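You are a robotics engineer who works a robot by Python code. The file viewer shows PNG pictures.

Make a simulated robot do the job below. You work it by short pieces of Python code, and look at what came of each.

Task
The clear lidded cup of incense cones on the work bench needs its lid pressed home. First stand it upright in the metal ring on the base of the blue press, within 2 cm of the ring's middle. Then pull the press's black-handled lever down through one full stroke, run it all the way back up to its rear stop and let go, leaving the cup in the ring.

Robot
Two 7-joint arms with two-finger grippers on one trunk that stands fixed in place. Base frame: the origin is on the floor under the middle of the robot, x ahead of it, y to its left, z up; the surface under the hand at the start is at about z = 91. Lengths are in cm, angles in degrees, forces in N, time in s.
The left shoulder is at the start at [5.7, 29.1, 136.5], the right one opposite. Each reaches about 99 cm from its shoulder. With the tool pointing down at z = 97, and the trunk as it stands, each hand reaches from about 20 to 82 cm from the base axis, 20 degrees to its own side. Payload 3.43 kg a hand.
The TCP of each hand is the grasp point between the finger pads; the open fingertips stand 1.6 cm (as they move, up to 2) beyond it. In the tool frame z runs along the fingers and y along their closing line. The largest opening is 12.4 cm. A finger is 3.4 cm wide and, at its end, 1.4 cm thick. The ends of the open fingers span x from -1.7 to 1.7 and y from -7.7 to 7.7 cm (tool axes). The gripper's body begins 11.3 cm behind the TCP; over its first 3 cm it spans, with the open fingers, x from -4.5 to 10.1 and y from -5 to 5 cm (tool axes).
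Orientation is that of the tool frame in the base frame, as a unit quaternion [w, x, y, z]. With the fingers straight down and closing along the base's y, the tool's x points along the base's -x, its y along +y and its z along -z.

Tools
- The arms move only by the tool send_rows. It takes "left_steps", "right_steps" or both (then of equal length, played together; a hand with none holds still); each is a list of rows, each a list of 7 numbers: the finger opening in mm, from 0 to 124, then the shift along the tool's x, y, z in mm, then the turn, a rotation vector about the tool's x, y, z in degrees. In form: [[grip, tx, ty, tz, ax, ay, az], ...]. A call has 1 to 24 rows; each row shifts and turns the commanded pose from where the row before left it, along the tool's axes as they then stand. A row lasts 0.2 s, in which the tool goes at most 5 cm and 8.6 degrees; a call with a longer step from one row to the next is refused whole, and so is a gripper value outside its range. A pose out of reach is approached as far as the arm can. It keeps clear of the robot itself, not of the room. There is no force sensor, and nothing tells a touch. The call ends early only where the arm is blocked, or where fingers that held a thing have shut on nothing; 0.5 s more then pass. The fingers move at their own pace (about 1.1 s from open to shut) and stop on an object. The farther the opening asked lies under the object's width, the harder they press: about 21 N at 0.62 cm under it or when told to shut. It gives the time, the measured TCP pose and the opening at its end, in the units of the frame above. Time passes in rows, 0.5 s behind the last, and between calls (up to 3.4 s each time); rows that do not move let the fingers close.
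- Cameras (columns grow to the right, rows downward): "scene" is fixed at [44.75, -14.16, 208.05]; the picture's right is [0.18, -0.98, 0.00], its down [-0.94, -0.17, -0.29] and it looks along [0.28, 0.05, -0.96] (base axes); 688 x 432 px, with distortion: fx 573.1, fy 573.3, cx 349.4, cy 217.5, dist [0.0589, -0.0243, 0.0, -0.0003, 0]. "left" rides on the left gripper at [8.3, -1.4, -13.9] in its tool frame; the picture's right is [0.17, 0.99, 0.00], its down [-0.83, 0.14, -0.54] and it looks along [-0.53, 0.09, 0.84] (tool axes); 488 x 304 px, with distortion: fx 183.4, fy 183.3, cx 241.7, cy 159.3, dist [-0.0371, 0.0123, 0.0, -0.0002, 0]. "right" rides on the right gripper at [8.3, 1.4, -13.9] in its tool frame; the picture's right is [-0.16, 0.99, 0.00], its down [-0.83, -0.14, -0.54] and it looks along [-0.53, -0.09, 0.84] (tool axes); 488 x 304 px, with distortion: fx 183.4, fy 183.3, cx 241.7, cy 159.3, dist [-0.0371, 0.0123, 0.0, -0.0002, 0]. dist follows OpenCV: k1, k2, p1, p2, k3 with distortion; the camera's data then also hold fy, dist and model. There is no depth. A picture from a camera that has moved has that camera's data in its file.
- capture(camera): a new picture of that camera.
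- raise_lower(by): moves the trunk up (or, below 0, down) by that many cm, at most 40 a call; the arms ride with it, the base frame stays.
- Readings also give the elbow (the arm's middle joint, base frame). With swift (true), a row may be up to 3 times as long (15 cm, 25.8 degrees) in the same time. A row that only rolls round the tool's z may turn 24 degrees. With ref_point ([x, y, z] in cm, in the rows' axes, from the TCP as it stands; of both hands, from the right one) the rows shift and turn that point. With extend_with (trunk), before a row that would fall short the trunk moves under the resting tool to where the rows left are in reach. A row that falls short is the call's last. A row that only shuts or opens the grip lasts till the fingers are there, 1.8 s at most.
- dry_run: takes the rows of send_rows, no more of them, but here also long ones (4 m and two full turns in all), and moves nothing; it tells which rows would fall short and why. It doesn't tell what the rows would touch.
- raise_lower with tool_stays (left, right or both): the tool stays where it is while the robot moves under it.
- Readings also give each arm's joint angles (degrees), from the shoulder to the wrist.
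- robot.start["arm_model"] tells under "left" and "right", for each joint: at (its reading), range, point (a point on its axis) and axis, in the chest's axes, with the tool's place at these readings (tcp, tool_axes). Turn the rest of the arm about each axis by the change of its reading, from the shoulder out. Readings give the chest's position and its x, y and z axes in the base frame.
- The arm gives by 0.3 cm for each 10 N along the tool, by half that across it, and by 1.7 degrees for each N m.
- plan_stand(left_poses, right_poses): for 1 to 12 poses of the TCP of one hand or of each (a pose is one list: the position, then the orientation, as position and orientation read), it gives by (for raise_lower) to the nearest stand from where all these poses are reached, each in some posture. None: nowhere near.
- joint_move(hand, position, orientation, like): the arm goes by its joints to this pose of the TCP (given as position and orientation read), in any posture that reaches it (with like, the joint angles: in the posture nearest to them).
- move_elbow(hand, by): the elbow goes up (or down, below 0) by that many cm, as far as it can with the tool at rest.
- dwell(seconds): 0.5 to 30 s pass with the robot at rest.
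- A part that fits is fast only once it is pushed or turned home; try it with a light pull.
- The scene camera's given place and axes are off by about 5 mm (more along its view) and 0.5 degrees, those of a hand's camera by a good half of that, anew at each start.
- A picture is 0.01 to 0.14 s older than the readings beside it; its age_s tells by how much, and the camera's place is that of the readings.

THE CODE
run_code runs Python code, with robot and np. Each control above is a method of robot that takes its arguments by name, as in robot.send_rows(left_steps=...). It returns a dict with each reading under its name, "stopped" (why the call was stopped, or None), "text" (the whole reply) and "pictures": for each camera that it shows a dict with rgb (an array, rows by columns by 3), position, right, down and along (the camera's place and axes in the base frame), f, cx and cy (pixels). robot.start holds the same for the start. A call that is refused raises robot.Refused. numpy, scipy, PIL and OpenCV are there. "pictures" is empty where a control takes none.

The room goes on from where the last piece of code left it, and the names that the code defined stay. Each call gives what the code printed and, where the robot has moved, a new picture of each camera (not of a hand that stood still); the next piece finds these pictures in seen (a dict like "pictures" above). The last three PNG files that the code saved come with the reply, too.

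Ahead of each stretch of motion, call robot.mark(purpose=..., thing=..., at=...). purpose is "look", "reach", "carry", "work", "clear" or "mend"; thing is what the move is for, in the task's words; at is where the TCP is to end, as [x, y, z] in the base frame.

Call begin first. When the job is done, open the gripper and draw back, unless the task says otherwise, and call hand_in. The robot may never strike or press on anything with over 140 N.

Request:
begin()

```text
The code runs in /workdir/runs/start0.
time: 0.0
left_position: [49.11, 14.49, 138.1]
left_orientation: [-0.001, 0.0, 1.0, 0.0]
left_gripper_width: 12.4
left_joint angles: [165.6, 13.8, -114.8, 90.1, -83.7, 52.5, 157.2]
left_elbow: [28.83, 35.5, 166.59]
right_position: [42.67, -28.34, 137.98]
right_orientation: [0.002, -0.001, 1.0, 0.002]
right_gripper_width: 12.39
right_joint angles: [-2.7, 146.7, 57.3, 109.7, -83.6, 52.2, 153.1]
right_elbow: [20.64, -48.26, 166.8]
trunk travel left (down, up): [-51.4, 7.7]
chest position: [3.96, 0.02, 137.18]
chest axes: [[0.9342, 0.0004, -0.3566], [-0.0004, 1.0, 0.0], [0.3566, 0.0001, 0.9342]]
at 0 s; pictures: scene, right, left
```

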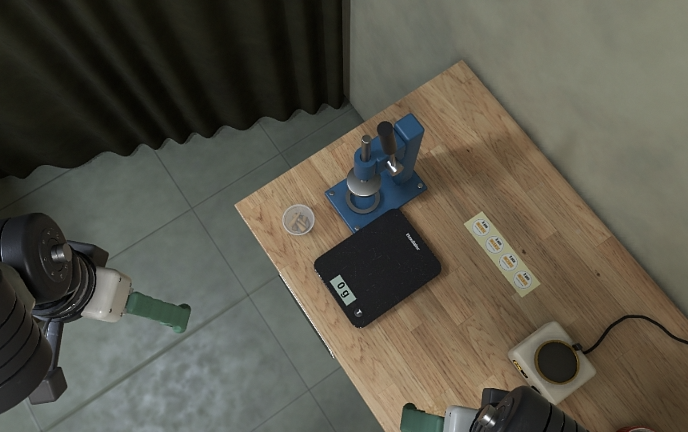

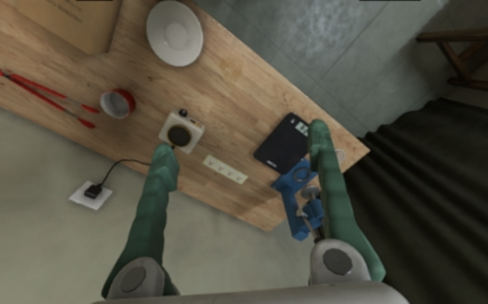

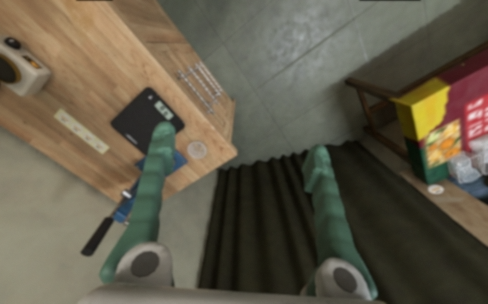

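```python
import cv2, os, json
from PIL import Image
S=robot.start
print(S.keys())
print(S['text'])
for k,v in S['pictures'].items():
    print(k,{a:(b if a!='rgb' else b.shape) for a,b in v.items()})
print(S['arm_model'])
def crop(p,x0,y0,x1,y1,s,name,grid=True):
    im=p['rgb'][y0:y1,x0:x1]
    im=cv2.resize(np.ascontiguousarray(im),None,fx=s,fy=s,interpolation=cv2.INTER_CUBIC)
    if grid:
        st=10 if (x1-x0)<160 else 20
        for x in range((x0+st-1)//st*st,x1,st):
            X=int((x-x0+.5)*s); cv2.line(im,(X,0),(X,8),(255,255,0),1); cv2.putText(im,str(x),(X-12,20),0,0.38,(255,255,0),1)
        for y in range((y0+st-1)//st*st,y1,st):
            Y=int((y-y0+.5)*s); cv2.line(im,(0,Y),(8,Y),(255,255,0),1); cv2.putText(im,str(y),(10,Y+4),0,0.38,(255,255,0),1)
    Image.fromarray(im).save(name)
P0=S['pictures']
crop(P0['scene'],270,100,450,260,6,'a.png')
crop(P0['right'],250,130,370,260,8,'b.png')
crop(P0['left'],70,120,230,270,7,'c.png')
```

```text
dict_keys(['stopped', 'text', 'time', 'left_position', 'left_orientation', 'left_gripper_width', 'left_joint angles', 'left_elbow', 'right_position', 'right_orientation', 'right_gripper_width', 'right_joint angles', 'right_elbow', 'trunk travel left (down, up)', 'chest position', 'chest axes', 'pictures', 'arm_model'])
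time: 0.0
left_position: [49.11, 14.49, 138.1]
left_orientation: [-0.001, 0.0, 1.0, 0.0]
left_gripper_width: 12.4
left_joint angles: [165.6, 13.8, -114.8, 90.1, -83.7, 52.5, 157.2]
left_elbow: [28.83, 35.5, 166.59]
right_position: [42.67, -28.34, 137.98]
right_orientation: [0.002, -0.001, 1.0, 0.002]
right_gripper_width: 12.39
right_joint angles: [-2.7, 146.7, 57.3, 109.7, -83.6, 52.2, 153.1]
right_elbow: [20.64, -48.26, 166.8]
trunk travel left (down, up): [-51.4, 7.7]
chest position: [3.96, 0.02, 137.18]
chest axes: [[0.9342, 0.0004, -0.3566], [-0.0004, 1.0, 0.0], [0.3566, 0.0001, 0.9342]]
scene {'position': array([ 44.75, -14.16, 208.05]), 'right': array([ 0.1811, -0.9835,  0.    ]), 'down': array([-0.9426, -0.1736, -0.2851]), 'along': array([ 0.2804,  0.0516, -0.9585]), 'f': 573.1, 'cx': 349.4, 'cy': 217.5, 'fy': 573.3, 'dist': array([ 0.0589, -0.0243,  0.    , -0.0003,  0.    ]), 'model': 'radial', 'age_s': 0.062, 'rgb': (432, 688, 3)}
right {'position': array([ 34.31, -27.01, 151.95]), 'right': array([0.1634, 0.9866, 0.0039]), 'down': array([ 0.8291, -0.1394,  0.5415]), 'along': array([ 0.5347, -0.0852, -0.8407]), 'f': 183.4, 'cx': 241.7, 'cy': 159.3, 'fy': 183.3, 'dist': array([-0.0371,  0.0123,  0.    , -0.0002,  0.    ]), 'model': 'radial', 'age_s': 0.05, 'rgb': (304, 488, 3)}
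left {'position': array([ 40.89,  13.  , 151.99]), 'right': array([-1.645e-01,  9.863e-01,  3.000e-04]), 'down': array([0.8306, 0.1384, 0.5394]), 'along': array([ 0.5321,  0.089 , -0.8421]), 'f': 183.4, 'cx': 241.7, 'cy': 159.3, 'fy': 183.3, 'dist': array([-0.0371,  0.0123,  0.    , -0.0002,  0.    ]), 'model': 'radial', 'age_s': 0.028, 'rgb': (304, 488, 3)}
{'left': {'at': [165.65, 13.76, -114.79, 90.12, -83.65, 52.47, 157.23], 'range': [[-66.0, 170.0], [-23.0, 147.0], [-147.0, 147.0], [2.0, 144.0], [-84.0, 84.0], [-115.0, 115.0], [-172.0, 172.0]], 'point': [[2.0, 21.6, 0.0], [2.0, 29.1, 0.0], [4.78, 31.84, 10.86], [12.74, 35.42, 36.55], [26.14, 11.92, 42.41], [33.37, 14.39, 39.93], [35.33, 14.39, 34.79]], 'axis': [[0.0, -1.0, 0.0], [-0.9688, 0.0, 0.2479], [-0.2408, -0.2379, -0.941], [0.8548, 0.4073, -0.3217], [-0.2418, -0.236, -0.9412], [-0.3619, 0.9219, -0.1382], [-0.3567, 0.0, 0.9342]], 'slides': [False, False, False, False, False, False, False], 'tcp': [42.11, 14.39, 17.04], 'tool_axes': [[-0.9342, -0.0004, -0.3567], [-0.0004, 1.0, -0.0002], [0.3567, 0.0, -0.9342]]}, 'right': {'at': [-2.66, 146.68, 57.31, 109.72, -83.65, 52.24, 153.11], 'range': [[-66.0, 170.0], [-23.0, 147.0], [-147.0, 147.0], [2.0, 144.0], [-84.0, 84.0], [-115.0, 115.0], [-172.0, 172.0]], 'point': [[2.0, -21.61, 0.0], [2.0, -29.1, 0.0], [2.45, -35.44, 9.64], [5.29, -47.98, 33.52], [20.18, -25.58, 40.08], [27.23, -28.43, 37.51], [29.21, -28.41, 32.38]], 'axis': [[0.0, -1.0, 0.0], [-0.9989, 0.0, 0.0464], [0.0388, -0.5494, 0.8347], [-0.8269, 0.4513, 0.3355], [0.2259, -0.2798, 0.9331], [0.4204, 0.8921, 0.1657], [0.3596, 0.0039, -0.9331]], 'slides': [False, False, False, False, False, False, False], 'tcp': [36.04, -28.33, 14.65], 'tool_axes': [[-0.9331, -0.0004, -0.3596], [-0.0018, 1.0, 0.0035], [0.3596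, 0.0039, -0.9331]]}}
at 0 s; pictures: a.png, b.png, c.png
```

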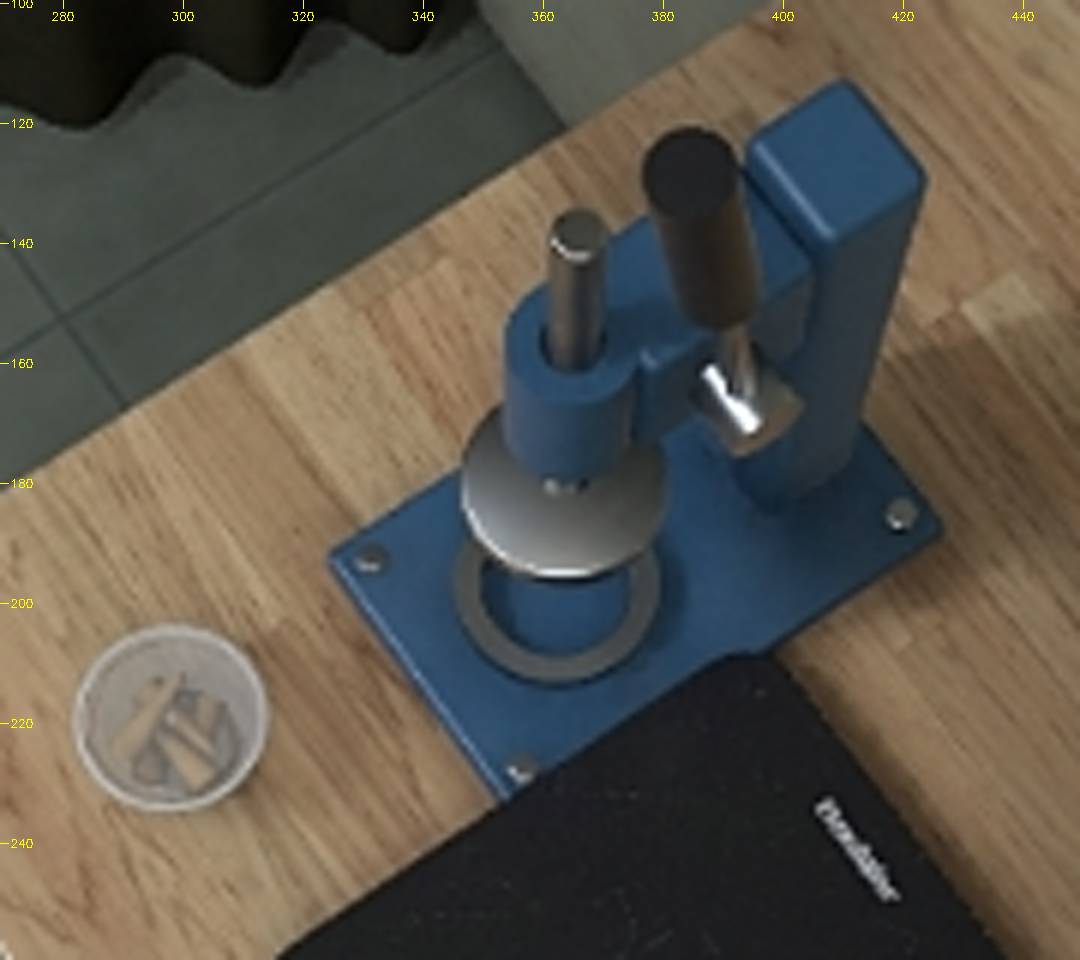

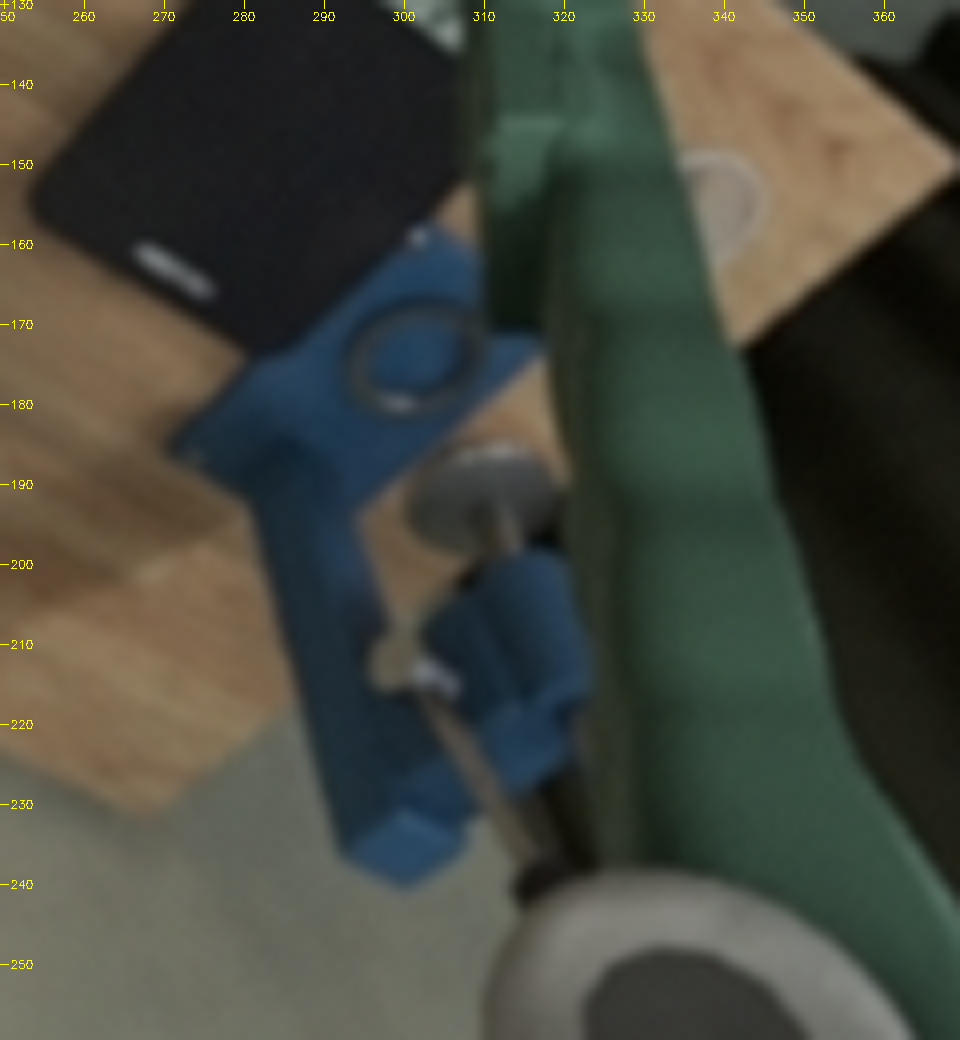

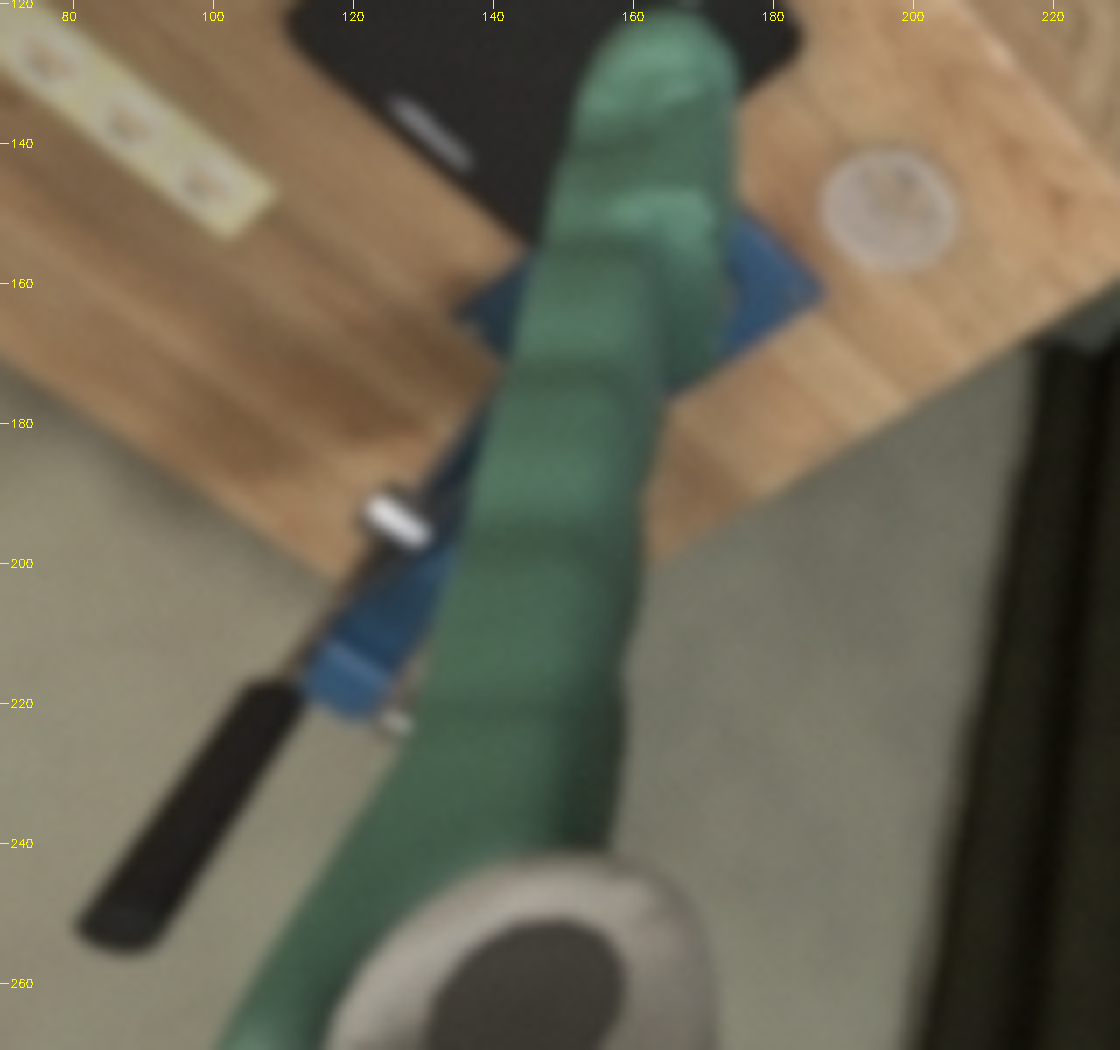

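```python
from scipy.spatial.transform import Rotation as Rot
from scipy.optimize import least_squares
np.set_printoptions(precision=2,suppress=True,linewidth=160)
def K(p): return np.array([[p['f'],0,p['cx']],[0,p.get('fy',p['f']),p['cy']],[0,0,1.]])
def RC(p): return np.stack([p['right'],p['down'],p['along']],1)
def ray(p,u,v):
    n=cv2.undistortPoints(np.array([[[u,v]]],float),K(p),np.array(p['dist'],float))[0,0]
    d=RC(p)@np.array([n[0],n[1],1]); return np.array(p['position'],float),d/np.linalg.norm(d)
def proj(p,X):
    X=np.atleast_2d(np.array(X,float)); c=(X-p['position'])@RC(p)
    return cv2.projectPoints(c,np.zeros(3),np.zeros(3),K(p),np.array(p['dist'],float))[0][:,0]
def onz(p,u,v,z):
    o,d=ray(p,u,v); return o+d*(z-o[2])/d[2]
def tri(*obs):
    A=np.zeros((3,3));b=np.zeros(3)
    for p,u,v in obs:
        o,d=ray(p,u,v);M=np.eye(3)-np.outer(d,d);A+=M;b+=M@o
    X=np.linalg.solve(A,b)
    return X,[ (proj(p,X)[0]-[u,v]).round(1).tolist() for p,u,v in obs]
sc,rr,ll=P0['scene'],P0['right'],P0['left']
def A(x,y): return (sc,270+x/6-.5,100+y/6-.5)
def B(x,y): return (rr,250+x/8-.5,130+y/8-.5)
def C(x,y): return (ll,70+x/7-.5,120+y/7-.5)
print('table corner',tri((sc,234.5,205.5),(rr,370,150),(ll,238,152)))
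print('table corner far',tri((sc,464,59.5),B(148,820)))
print('cup top',tri(A(171,717),C(890,212),B(712,208)))
print('ring',tri(A(558,585),B(415,358)))
print('platen',tri(A(564,483),B(483,498)))
print('base FL corner',tri(A(329,556),C(826,293)))
print('base RR corner',tri(A(942,530),B(168,447),C(453,317)))
print('bolt FR',tri(A(522,768),B(419,237)))
print('col top',tri(A(838,158),B(405,848),C(347,680)))
print('handle top',tri(A(690,172),C(117,930)))
print('handle bottom',tri(A(720,295),C(275,692),B(548,885)))
print('hub end',tri(A(774,425),B(393,660),C(368,503)))
print('hub mid',tri(A(745,400),B(418,650),C(398,520)))
print('ram top',tri(A(577,234),C(397,722)))
print('scale corner',tri((sc,441,268),B(30,205),C(285,25)))
```

```text
table corner (array([77.39, 17.36, 90.  ]), [[-1.4, 0.0], [-0.4, -0.8], [-0.7, 0.9]])
table corner far (array([121.06, -26.91,  91.09]), [[-0.2, 0.0], [-0.1, 0.0]])
cup top (array([75.35,  2.51, 94.97]), [[-1.4, 1.0], [0.2, -0.5], [-0.8, 1.2]])
ring (array([83.74, -9.91, 91.98]), [[0.4, -0.1], [0.2, -0.1]])
platen (array([ 83.59,  -9.83, 102.71]), [[0.1, -0.0], [0.0, -0.0]])
base FL corner (array([83.4 , -1.56, 91.73]), [[-0.1, -0.1], [-0.0, -0.1]])
base RR corner (array([ 88.56, -23.  ,  91.33]), [[0.0, -0.4], [0.1, 0.6], [0.1, -0.8]])
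bolt FR (array([77.06, -9.66, 90.94]), [[-0.4, 0.2], [-0.2, 0.1]])
col top (array([ 90.58, -16.51, 115.16]), [[0.1, -0.4], [0.2, 0.1], [-0.1, -0.4]])
handle top (array([ 81.53, -12.59, 131.36]), [[-0.1, -0.2], [-0.1, -0.1]])
handle bottom (array([ 82.51, -13.73, 122.22]), [[-0.5, -0.3], [-0.5, 0.4], [-0.2, -0.5]])
hub end (array([ 83.34, -16.11, 111.56]), [[0.4, -0.2], [0.3, 0.4], [0.2, -0.6]])
hub mid (array([ 84.06, -15.04, 111.15]), [[-0.2, 0.1], [0.1, 1.7], [0.7, -1.7]])
ram top (array([ 83.64,  -9.7 , 121.95]), [[0.0, 0.0], [0.1, 0.0]])
scale corner (array([ 71.41, -28.42,  92.03]), [[0.1, 0.3], [0.0, 0.3], [0.2, -0.1]])
at 0 s; pictures: none, as the robot has not moved
```

```python
def Rtool(head,pitch,roll=0):
    h,p=np.radians([head,pitch])
    z=np.array([np.cos(p)*np.cos(h),np.cos(p)*np.sin(h),-np.sin(p)])
    x=np.array([np.sin(p)*np.cos(h),np.sin(p)*np.sin(h),np.cos(p)])
    return Rot.from_matrix(np.stack([x,np.cross(z,x),z],1))*Rot.from_euler('z',roll,degrees=True)
def q2R(q): return Rot.from_quat([q[1],q[2],q[3],q[0]])
def R2q(R): x,y,z,w=R.as_quat(); return [float(w),float(x),float(y),float(z)]
def pose(p,R): return [float(a) for a in p]+R2q(R)
def mkrows(p0,R0,path):
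    rows=[]
    for g,p,R in path:
        t=R0.inv().apply(np.array(p)-p0)*10; a=np.degrees((R0.inv()*R).as_rotvec())
        rows.append([float(g),*map(float,t),*map(float,a)]); p0=np.array(p,float);R0=R
    return rows
for n,(u,v,z) in dict(edge=(384,431,90.6),sc1=(314,263,92.5),sc2=(357,328,92.5),sc3=(396,208,92.5),cupL=(282,219,95),cupR=(314.3,219,95),ringL=(345.5,197,92),ringR=(379.7,197,92),ringiL=(349.7,197,92),ringiR=(375.5,197,92),plL=(346.3,180,102.7),plR=(380.5,180,102.7),hL=(376.7,128,131.4),hR=(392.3,128,131.4)).items(): print(n,onz(sc,u,v,z))
cup=np.array([75.4,2.4,93.]);ring=np.array([83.7,-9.85,92.])
hub=np.array([84.0,-15.15,111.3]);fw=np.array([-.716,.698,0]);ax=np.array([.698,.716,0]);Z=np.array([0,0,1.])
def lev(th,r=16,roll0=0):
    t=np.radians(th);rad=np.sin(t)*fw+np.cos(t)*Z
    a=ax/np.linalg.norm(ax)
    return hub+r*rad,Rot.from_matrix(np.stack([rad,np.cross(a,rad),a],1))*Rot.from_euler('z',roll0,degrees=True)
for hd in(-44,-35,-25):
    R=Rtool(hd,25)
    L=[pose(cup-R.apply([0,0,10]),R),pose(cup,R),pose(ring+[0,0,2],R)]
    print(hd,robot.plan_stand(left_poses=L)['text'])
print(robot.plan_stand(right_poses=[pose(*lev(t)) for t in(10,40,70,100,130)])['text'])
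pL=np.array(S['left_position']);RL=q2R(S['left_orientation'])
pR=np.array(S['right_position']);RR=q2R(S['right_orientation'])
R=Rtool(-40,25)
print(np.degrees((RL.inv()*R).magnitude()))
print(robot.dry_run(left_steps=mkrows(pL,RL,[(100,cup-R.apply([0,0,12]),R),(100,cup,R),(100,ring+[0,0,2],R)]))['text'])
print(robot.dry_run(right_steps=mkrows(pR,RR,[(100,lev(10)[0]-8*ax,lev(10)[1])]+[(100,*lev(t)) for t in(10,40,70,100,130)]))['text'])
```

```text
edge [ 38.45 -22.06  90.6 ]
sc1 [67.65 -2.55 92.5 ]
sc2 [ 56.32 -13.57  92.5 ]
sc3 [ 82.4  -17.25  92.5 ]
cupL [75.    5.49 95.  ]
cupR [76.2  -1.04 95.  ]
ringL [83.04 -6.27 92.  ]
ringR [ 84.36 -13.45  92.  ]
ringiL [83.2  -7.15 92.  ]
ringiR [ 84.2  -12.57  92.  ]
plL [ 82.98  -6.51 102.7 ]
plR [ 84.19 -13.08 102.7 ]
hL [ 81.31 -11.49 131.4 ]
hR [ 81.72 -13.73 131.4 ]
-44 by: -30.0
-35 by: -30.0
-25 by: -30.0
by: -10.0
146.44683718372332
left hand would fall short: row 1, 2, 3 (row 1: joint 5, 7 at its end (1 is at the shoulder); short by 39.4 cm and 130.0 degrees; another posture of the arm reaches the last pose; with extend_with the robot looks for a place from which the rows are in reach)
right hand would fall short: row 1, 2, 3, 4, 5, 6 (row 1: joint 5, 7 at its end (1 is at the shoulder); short by 25.8 cm and 99.0 degrees; another posture of the arm reaches the last pose; with extend_with the robot looks for a place from which the rows are in reach)
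at 0 s; pictures: scene
```

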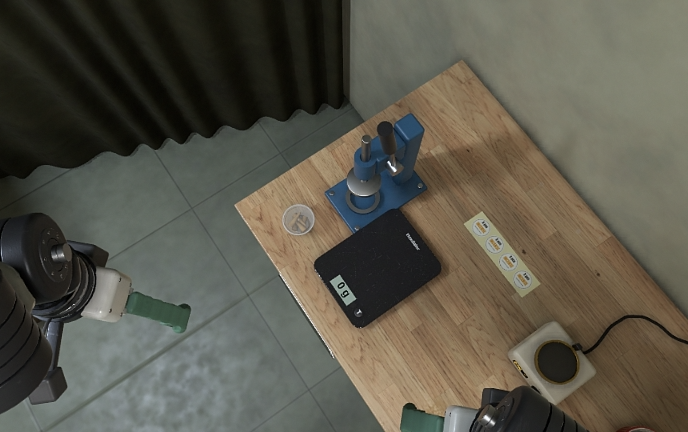

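```python
AM=S['arm_model']
def fk_chest(hand,q,pts=False):
    m=AM[hand];R=np.eye(3);t=np.zeros(3);J=[]
    for i in range(7):
        a=np.array(m['axis'][i]);a=a/np.linalg.norm(a);c=np.array(m['point'][i])
        J.append(R@c+t)
        Ri=cv2.Rodrigues(a*np.radians(q[i]-m['at'][i]))[0]
        t=R@(c-Ri@c)+t;R=R@Ri
    p=R@np.array(m['tcp'])+t;T=R@np.array(m['tool_axes']).T
    return (p,T,np.array(J)) if pts else (p,T)
def chest(st): return np.array(st['chest position']),np.array(st['chest axes']).T
def fk(hand,q,ch):
    p,T,J=fk_chest(hand,q,True);return ch[1]@p+ch[0],ch[1]@T,J@ch[1].T+ch[0]
ch0=chest(S)
print(fk('left',S['left_joint angles'],ch0));print(fk('right',S['right_joint angles'],ch0))
def ik(hand,p,R,ch,q0,wmid=0.02,wnear=0.0):
    rg=np.array(AM[hand]['range']);mid=rg.mean(1);hw=(rg[:,1]-rg[:,0])/2;Rm=R.as_matrix();q0=np.clip(q0,rg[:,0]+.1,rg[:,1]-.1)
    def f(q):
        a,T,_=fk(hand,q,ch)
        return np.r_[a-p,30*Rot.from_matrix(Rm.T@T).as_rotvec(),wmid*5*((q-mid)/hw)**3,wnear*(q-q0)]
    s=least_squares(f,q0,bounds=(rg[:,0],rg[:,1]),max_nfev=80)
    return s.x,np.linalg.norm(s.fun[:6]),np.min(np.minimum(s.x-rg[:,0],rg[:,1]-s.x))
def iks(hand,p,R,ch,n=14):
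    rg=np.array(AM[hand]['range']);rng=np.random.default_rng(0);out=[]
    for i in range(n):
        q,e,m=ik(hand,p,R,ch,rng.uniform(rg[:,0],rg[:,1]))
        if e<.3 and not any(np.abs(q-o[0]).max()<15 for o in out): out.append((q,e,m))
    return out
for dz in (0,-15,-30):
    ch=(ch0[0]+[0,0,dz],ch0[1])
    for nm,p in (('cup',cup),('ring',ring+[0,0,2])):
        for q,e,m in iks('left',p,Rtool(-38,25),ch): print(dz,nm,q.round(0),round(e,2),round(m),fk('left',q,ch)[2][3])
    for th in (10,120):
        for q,e,m in iks('right',*lev(th),ch): print(dz,'lev',th,q.round(0),round(e,2),round(m),fk('right',q,ch)[2][3])
```

```text
(array([ 49.37,  14.46, 138.06]), array([[-1., -0., -0.],
       [-0.,  1., -0.],
       [ 0., -0., -1.]]), array([[  5.82,  21.62, 136.47],
       [  5.82,  29.12, 136.47],
       [ 12.29,  31.87, 145.61],
       [ 28.91,  35.48, 166.76],
       [ 43.54,  11.99, 167.46],
       [ 49.4 ,  14.47, 162.56],
       [ 49.39,  14.47, 157.06]]))
(array([ 42.9 , -28.28, 137.99]), array([[-1., -0.,  0.],
       [-0.,  1.,  0.],
       [-0.,  0., -1.]]), array([[  5.84, -21.59, 136.47],
       [  5.84, -29.08, 136.47],
       [  9.71, -35.41, 145.31],
       [ 20.9 , -47.94, 166.6 ],
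       [ 37.14, -25.54, 167.41],
       [ 42.81, -28.38, 162.49],
       [ 42.84, -28.36, 156.99]]))
0 cup [  61.   19.  -58.   73.  -12.  -18. -134.] 0.0 38 [ 31.38  38.97 109.25]
0 cup [ 44. -16.   9.  71. -33. -38. 165.] 0.0 7 [ 23.39  19.12 103.57]
0 cup [  71.   22.  -76.   74.   -4.  -17. -120.] 0.0 45 [ 34.36  40.93 113.3 ]
0 ring [  83.   -5.  -89.   32.   -3.   -3. -107.] 0.0 18 [ 39.47  22.56 118.71]
0 ring [ 68. -22.  12.  30. -15. -21. 150.] 0.0 1 [ 34.04  15.06 114.18]
0 lev 10 [  77.   33.  -44.   82.  -23.    2. -131.] 0.0 41 [ 35.13 -48.   119.88]
0 lev 10 [  71.   25.  -26.   80.  -36.   -3. -142.] 0.0 30 [ 35.05 -44.07 116.15]
0 lev 10 [  93.   40.  -75.   83.   -3.    5. -114.] 0.0 58 [ 35.92 -51.52 127.4 ]
0 lev 10 [-59. 145.  52.  81.  31.  -0. -87.] 0.0 2 [ 38.52 -49.33 140.07]
0 lev 10 [128. -13. 138.  69.  81. -56. -33.] 0.0 3 [ 42.77 -22.61 145.67]
0 lev 10 [ 78. -18.  52.  70. -79. -52. 172.] 0.0 0 [ 38.31 -19.8  117.75]
0 lev 120 [ 50.  19. -36.  78. -17.   6.  91.] 0.0 42 [ 25.98 -40.01 105.4 ]
0 lev 120 [ 102.  -23.  132.   66.   75.  -79. -150.] 0.0 0 [ 41.44 -16.22 128.87]
0 lev 120 [ 58.  26. -55.  79.  -0.   8. 104.] 0.0 49 [ 28.59 -43.85 108.99]
-15 cup [  63.   17.  -39.   89.  -33.  -35. -129.] 0.0 40 [32.84 38.71 95.6 ]
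-15 cup [  84.   29.  -75.   90.  -19.  -27. -105.] 0.0 52 [ 37.56  44.84 106.1 ]
-15 ring [100.   5. -96.  58. -12. -16. -89.] 0.0 28 [ 43.64  29.61 113.73]
-15 ring [  83.    3.  -60.   57.  -21.  -24. -123.] 0.0 26 [ 40.74  28.17 105.02]
-15 ring [ 65. -23.   0.  58. -16. -44. 167.] 0.0 0 [32.85 14.11 98.34]
-15 lev 10 [  91.   31.  -39.   81.  -37.   -4. -122.] 0.0 47 [ 38.6  -47.33 112.29]
-15 lev 10 [  85.   22.  -20.   79.  -49.  -11. -133.] 0.0 35 [ 39.64 -42.61 108.61]
-15 lev 10 [ 106.   40.  -70.   83.  -16.    2. -106.] 0.0 61 [ 37.18 -51.57 119.82]
-15 lev 10 [-47. 142.  61.  84.  14.   3. -81.] 0.0 5 [ 36.02 -50.76 131.95]
-15 lev 10 [144. -14. 138.  72.  78. -47. -21.] 0.0 6 [ 38.88 -21.94 140.12]
-15 lev 120 [ 55.  20. -27.  94. -27. -11. 101.] 0.0 43 [ 28.85 -40.97  92.83]
-15 lev 120 [ 83.  38. -79.  95.   9.  -8. 127.] 0.0 45 [ 34.45 -50.38 106.69]
-30 cup [  75.   12.  -26.   92.  -59.  -45. -113.] 0.0 25 [38.15 35.45 86.34]
-30 cup [ 96.  28. -66.  95. -40. -30. -89.] 0.0 44 [40.18 44.88 98.6 ]
-30 ring [  93.    2.  -50.   62.  -38.  -33. -115.] 0.0 25 [43.15 28.06 96.65]
-30 ring [105.   7. -74.  63. -33. -22. -94.] 0.0 30 [ 44.25  30.62 103.05]
-30 lev 10 [ 119.   34.  -63.   73.  -32.    5. -102.] 0.0 51 [ 38.72 -48.36 112.63]
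-30 lev 10 [ 104.   18.  -17.   67.  -60.  -16. -130.] 0.0 24 [ 42.85 -40.   105.1 ]
-30 lev 10 [-39. 144.  71.  75.  -2.  11. -76.] 0.0 3 [ 34.75 -49.19 122.29]
-30 lev 10 [150. -18. 121.  61.  75. -48.   6.] 0.0 5 [ 36.15 -20.03 128.6 ]
-30 lev 10 [113. -23.  68.  65. -64. -83. 166.] 0.0 0 [ 42.32 -16.77 109.29]
-30 lev 120 [ 69.  20. -23. 100. -40. -22. 116.] 0.0 43 [ 35.04 -40.98  84.19]
-30 lev 120 [-56. 141.  64. 102.  18. -16. 157.] 0.0 6 [ 37.16 -50.88 112.38]
-30 lev 120 [ 75.  29. -39. 101. -28. -18. 125.] 0.0 43 [ 35.43 -46.17  88.5 ]
at 0 s; pictures: none, as the robot has not moved
```

```python
for hd in(-44,-35,-25):
  for pt in (20,25,30):
    R=Rtool(hd,pt)
    L=[pose(cup-R.apply([0,0,10]),R),pose(cup,R),pose(ring+[0,0,2],R)]
    print(hd,pt,[robot.plan_stand(left_poses=[l])['text'] for l in L])
print([robot.plan_stand(right_poses=[pose(*lev(t,16,180))])['text'] for t in(10,40,70,100,130)])
R=Rtool(-35,25)
for p in (cup,ring+[0,0,2]):print(robot.dry_run(left_steps=mkrows(pL,RL,[(100,p,R)]))['text'])
```

```text
-44 20 ['by: 0.0', 'by: -10.0', 'by: -30.0']
-44 25 ['by: 0.0', 'by: -10.0', 'by: -40.0']
-44 30 ['by: 0.0', 'by: -10.0', 'by: -40.0']
-35 20 ['by: 0.0', 'by: -10.0', 'by: -30.0']
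-35 25 ['by: 0.0', 'by: -10.0', 'by: -30.0']
-35 30 ['by: 0.0', 'by: -10.0', 'by: -40.0']
-25 20 ['by: 0.0', 'by: -10.0', 'by: -30.0']
-25 25 ['by: 0.0', 'by: -10.0', 'by: -30.0']
-25 30 ['by: 0.0', 'by: -10.0', 'by: -30.0']
['by: 0.0', 'by: 0.0', 'by: 0.0', 'by: 0.0', 'by: -10.0']
left hand would fall short: row 1 (row 1: joint 5, 7 at its end (1 is at the shoulder); short by 47.9 cm and 134.0 degrees; another posture of the arm reaches the last pose; with extend_with the robot looks for a place from which the rows are in reach)
left hand would fall short: row 1 (row 1: joint 5, 7 at its end (1 is at the shoulder); short by 54.3 cm and 133.0 degrees; another posture of the arm reaches the last pose; with extend_with the robot looks for a place from which the rows are in reach)
at 0 s; pictures: scene
```

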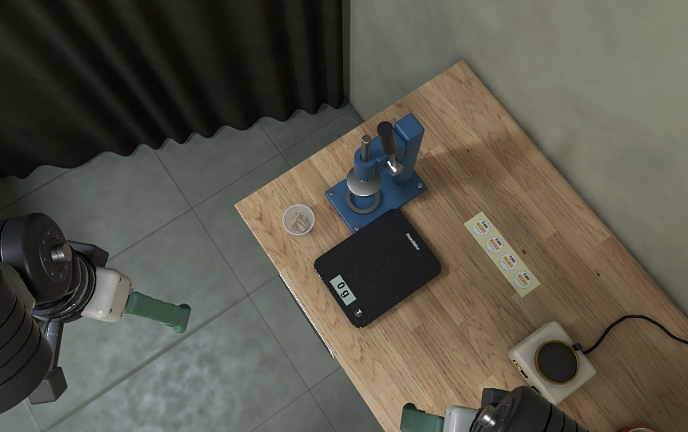

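```python
import time
t0=time.time()
for z in (136,116,106,96,86):
    out=[]
    for x in range(84,106,2):
        out.append((x,robot.plan_stand(left_poses=[pose([x,29.1,z],Rtool(0,0))]).get('by')))
    print(z,out,round(time.time()-t0))
```

```text
136 [(84, 0.0), (86, 0.0), (88, 0.0), (90, 0.0), (92, -10.0), (94, -10.0), (96, -10.0), (98, -10.0), (100, -10.0), (102, -10.0), (104, None)] 1
116 [(84, 0.0), (86, 0.0), (88, -10.0), (90, -10.0), (92, -10.0), (94, -20.0), (96, -30.0), (98, -30.0), (100, -30.0), (102, -30.0), (104, -30.0)] 3
106 [(84, -10.0), (86, -10.0), (88, -10.0), (90, -20.0), (92, -20.0), (94, -30.0), (96, -30.0), (98, -40.0), (100, -40.0), (102, -40.0), (104, -40.0)] 4
96 [(84, -10.0), (86, -20.0), (88, -20.0), (90, -20.0), (92, -30.0), (94, -30.0), (96, -40.0), (98, -40.0), (100, -50.0), (102, -50.0), (104, -50.0)] 5
86 [(84, -20.0), (86, -20.0), (88, -30.0), (90, -30.0), (92, -30.0), (94, -40.0), (96, -40.0), (98, -40.0), (100, -50.0), (102, -50.0), (104, -50.0)] 7
at 0 s; pictures: scene
```

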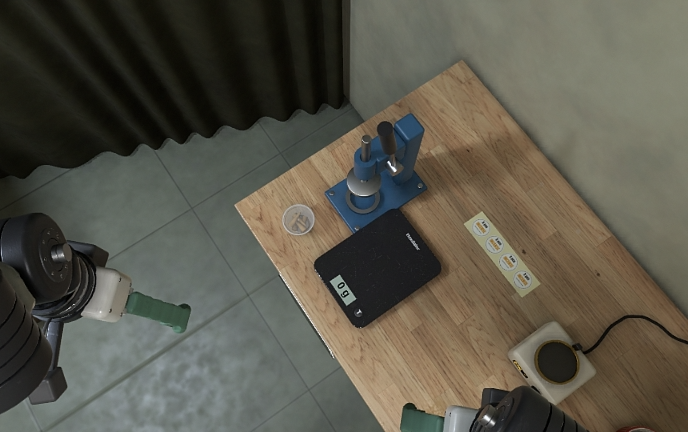

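```python
HD,PT=-38,24
Rg=Rtool(HD,PT)
pre=cup-Rg.apply([0,0,10])+[0,0,0.7]
up=pre+[0,0,22]
q,e,m=ik('left',up,Rg,ch0,[90,35,-85,100,-15,-25,-100],wnear=0.002);print(up,q,e,m)
q0=np.array(S['left_joint angles'])
for s in np.linspace(0,1,9):
    p,T,J=fk('left',q0+(q-q0)*s,ch0);print(p,T[:,2],J[3])
qLup=q
ch=(ch0[0]+[0,0,-22],ch0[1])
for p in (cup,ring+[0,0,2]):
    q,e,m=ik('left',p,Rg,ch,q,wnear=0.002);print(q,e,m,fk('left',q,ch)[2][3:])
```

```text
[ 68.2    8.02 119.77] [ 98.37  43.21 -78.78 113.14 -29.65 -31.61 -83.72] 0.000565496735931981 30.862531362819738
[ 49.37  14.46 138.06] [-0. -0. -1.] [ 28.91  35.48 166.76]
[ 52.84  12.56 132.94] [ 0.05 -0.08 -1.  ] [ 32.6   37.81 162.89]
[ 55.65   9.82 128.5 ] [ 0.11 -0.2  -0.97] [ 35.55  40.13 158.51]
[ 57.94   6.82 125.08] [ 0.18 -0.35 -0.92] [ 37.67  42.43 153.76]
[ 59.97   4.21 122.8 ] [ 0.25 -0.48 -0.84] [ 38.92  44.7  148.83]
[ 61.99   2.63 121.53] [ 0.35 -0.59 -0.73] [ 39.28  46.91 143.87]
[ 64.13   2.58 120.9 ] [ 0.46 -0.64 -0.61] [ 38.78  49.07 139.06]
[ 66.3    4.36 120.47] [ 0.59 -0.64 -0.5 ] [ 37.46  51.17 134.56]
[ 68.2    8.02 119.77] [ 0.72 -0.56 -0.41] [ 35.43  53.18 130.52]
[ 95.44  30.76 -81.37  94.35 -22.02 -27.71 -92.73] 0.00035064064765139946 49.650156140309775 [[ 39.37  46.09 105.68]
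 [ 54.89  23.17 105.7 ]
 [ 57.77  16.18 102.97]
 [ 61.72  13.09 100.73]]
[ 99.42   7.43 -81.89  62.72 -21.63 -20.21 -95.8 ] 0.0007783213748209833 30.425447009828797 [[ 43.7   30.96 107.24]
 [ 62.25  10.42 106.78]
 [ 66.06   3.93 103.97]
 [ 70.02   0.84 101.73]]
at 0 s; pictures: none, as the robot has not moved
```

```python
robot.mark(purpose="reach",thing="clear lidded cup of incense cones",at=[float(a) for a in pre])
r=robot.joint_move(hand='left',position=[float(a) for a in up],orientation=R2q(Rg),like=[float(a) for a in qLup])
print(r['text']);st=r
```

```text
time: 7.1
left_position: [68.2, 8.02, 119.73]
left_orientation: [0.178, 0.792, -0.272, 0.516]
left_gripper_width: 12.4
left_joint angles: [98.0, 43.2, -78.3, 113.0, -29.7, -31.7, -84.0]
left_elbow: [35.44, 53.05, 130.08]
right_position: [42.66, -28.35, 137.98]
right_orientation: [0.002, -0.001, 1.0, 0.002]
right_gripper_width: 12.39
right_joint angles: [-2.6, 146.7, 57.3, 109.7, -83.7, 52.3, 153.1]
right_elbow: [20.64, -48.26, 166.8]
trunk travel left (down, up): [-51.4, 7.7]
chest position: [3.98, 0.01, 137.14]
chest axes: [[0.9339, 0.0, -0.3574], [0.0, 1.0, 0.0001], [0.3574, -0.0001, 0.9339]]
at 7 s; pictures: scene, left
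```

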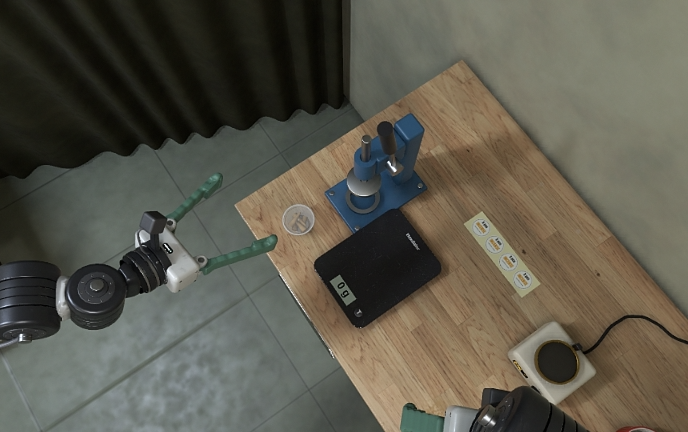

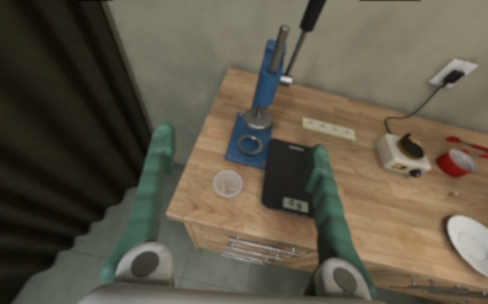

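```python
l1=seen['left'];s1=seen['scene']
crop(l1,195,0,345,210,5,'a.png')
print(proj(l1,[[75.35,2.5,95],[83.7,-9.85,92],[83.6,-9.83,102.7],[83.64,-9.7,121.95],hub,[77.39,17.36,90.5]]))
robot.mark(purpose="reach",thing="clear lidded cup of incense cones",at=[float(a) for a in pre+[0,0,1]])
r=robot.raise_lower(by=-21)
print(r['text']);st=r
```

```text
[[227.54 183.58]
 [247.97 145.77]
 [256.29 119.23]
 [282.66  30.2 ]
 [283.39  81.8 ]
 [164.   215.09]]
time: 10.2
left_position: [68.15, 8.1, 98.74]
left_orientation: [0.176, 0.794, -0.272, 0.515]
left_gripper_width: 12.4
left_joint angles: [93.1, 39.7, -51.7, 120.7, -46.9, -39.5, -87.0]
left_elbow: [37.51, 51.71, 100.5]
right_position: [42.68, -28.34, 117.11]
right_orientation: [0.003, -0.001, 1.0, 0.002]
right_gripper_width: 12.39
right_joint angles: [22.9, 146.6, 49.1, 119.0, -71.8, 57.1, 161.5]
right_elbow: [19.13, -48.19, 147.62]
trunk travel left (down, up): [-30.4, 28.7]
chest position: [8.4, -0.01, 116.57]
chest axes: [[0.8152, 0.0, -0.5792], [0.0, 1.0, 0.0], [0.5792, 0.0, 0.8152]]
at 10 s; pictures: scene, right, left, a.png
```

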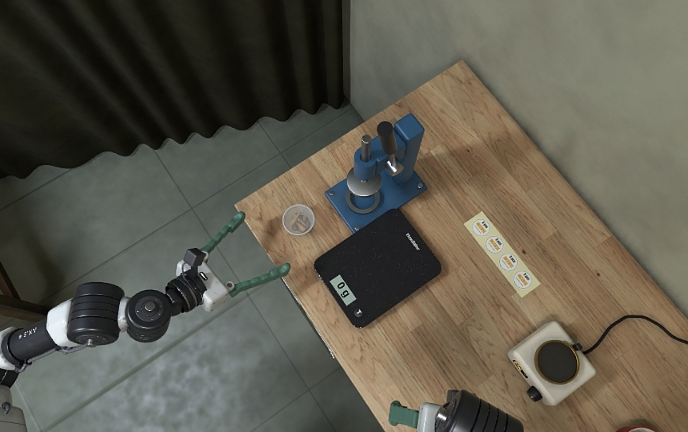

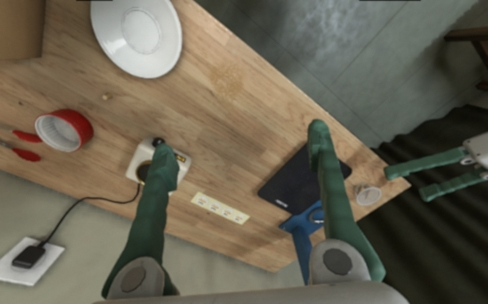

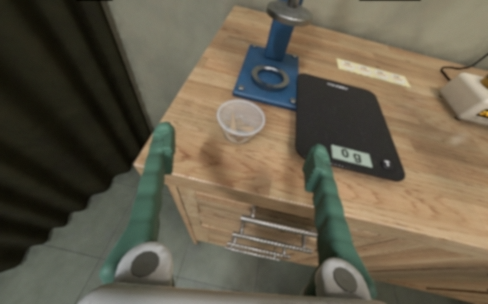

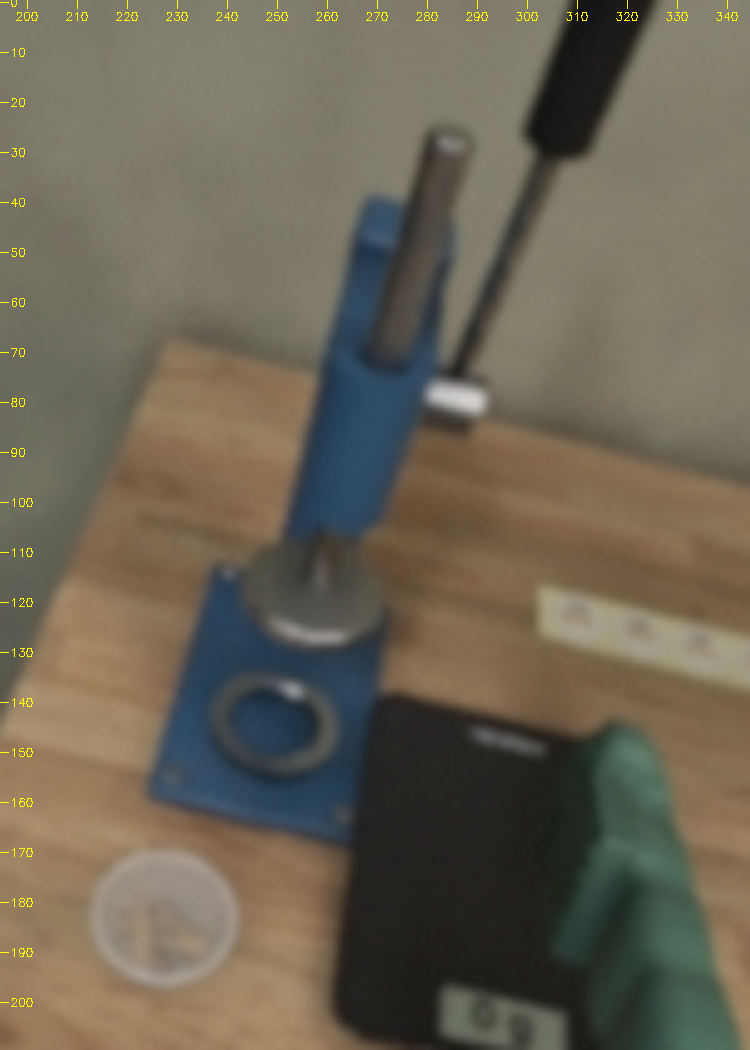

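```python
l2=seen['left'];r2=seen['right'];s2=seen['scene']
crop(l2,205,88,280,153,14,'a.png')
crop(l2,225,0,325,115,9,'b.png')
crop(r2,340,160,420,220,13,'c.png')
```

```text
at 10 s; pictures: a.png, b.png, c.png
```

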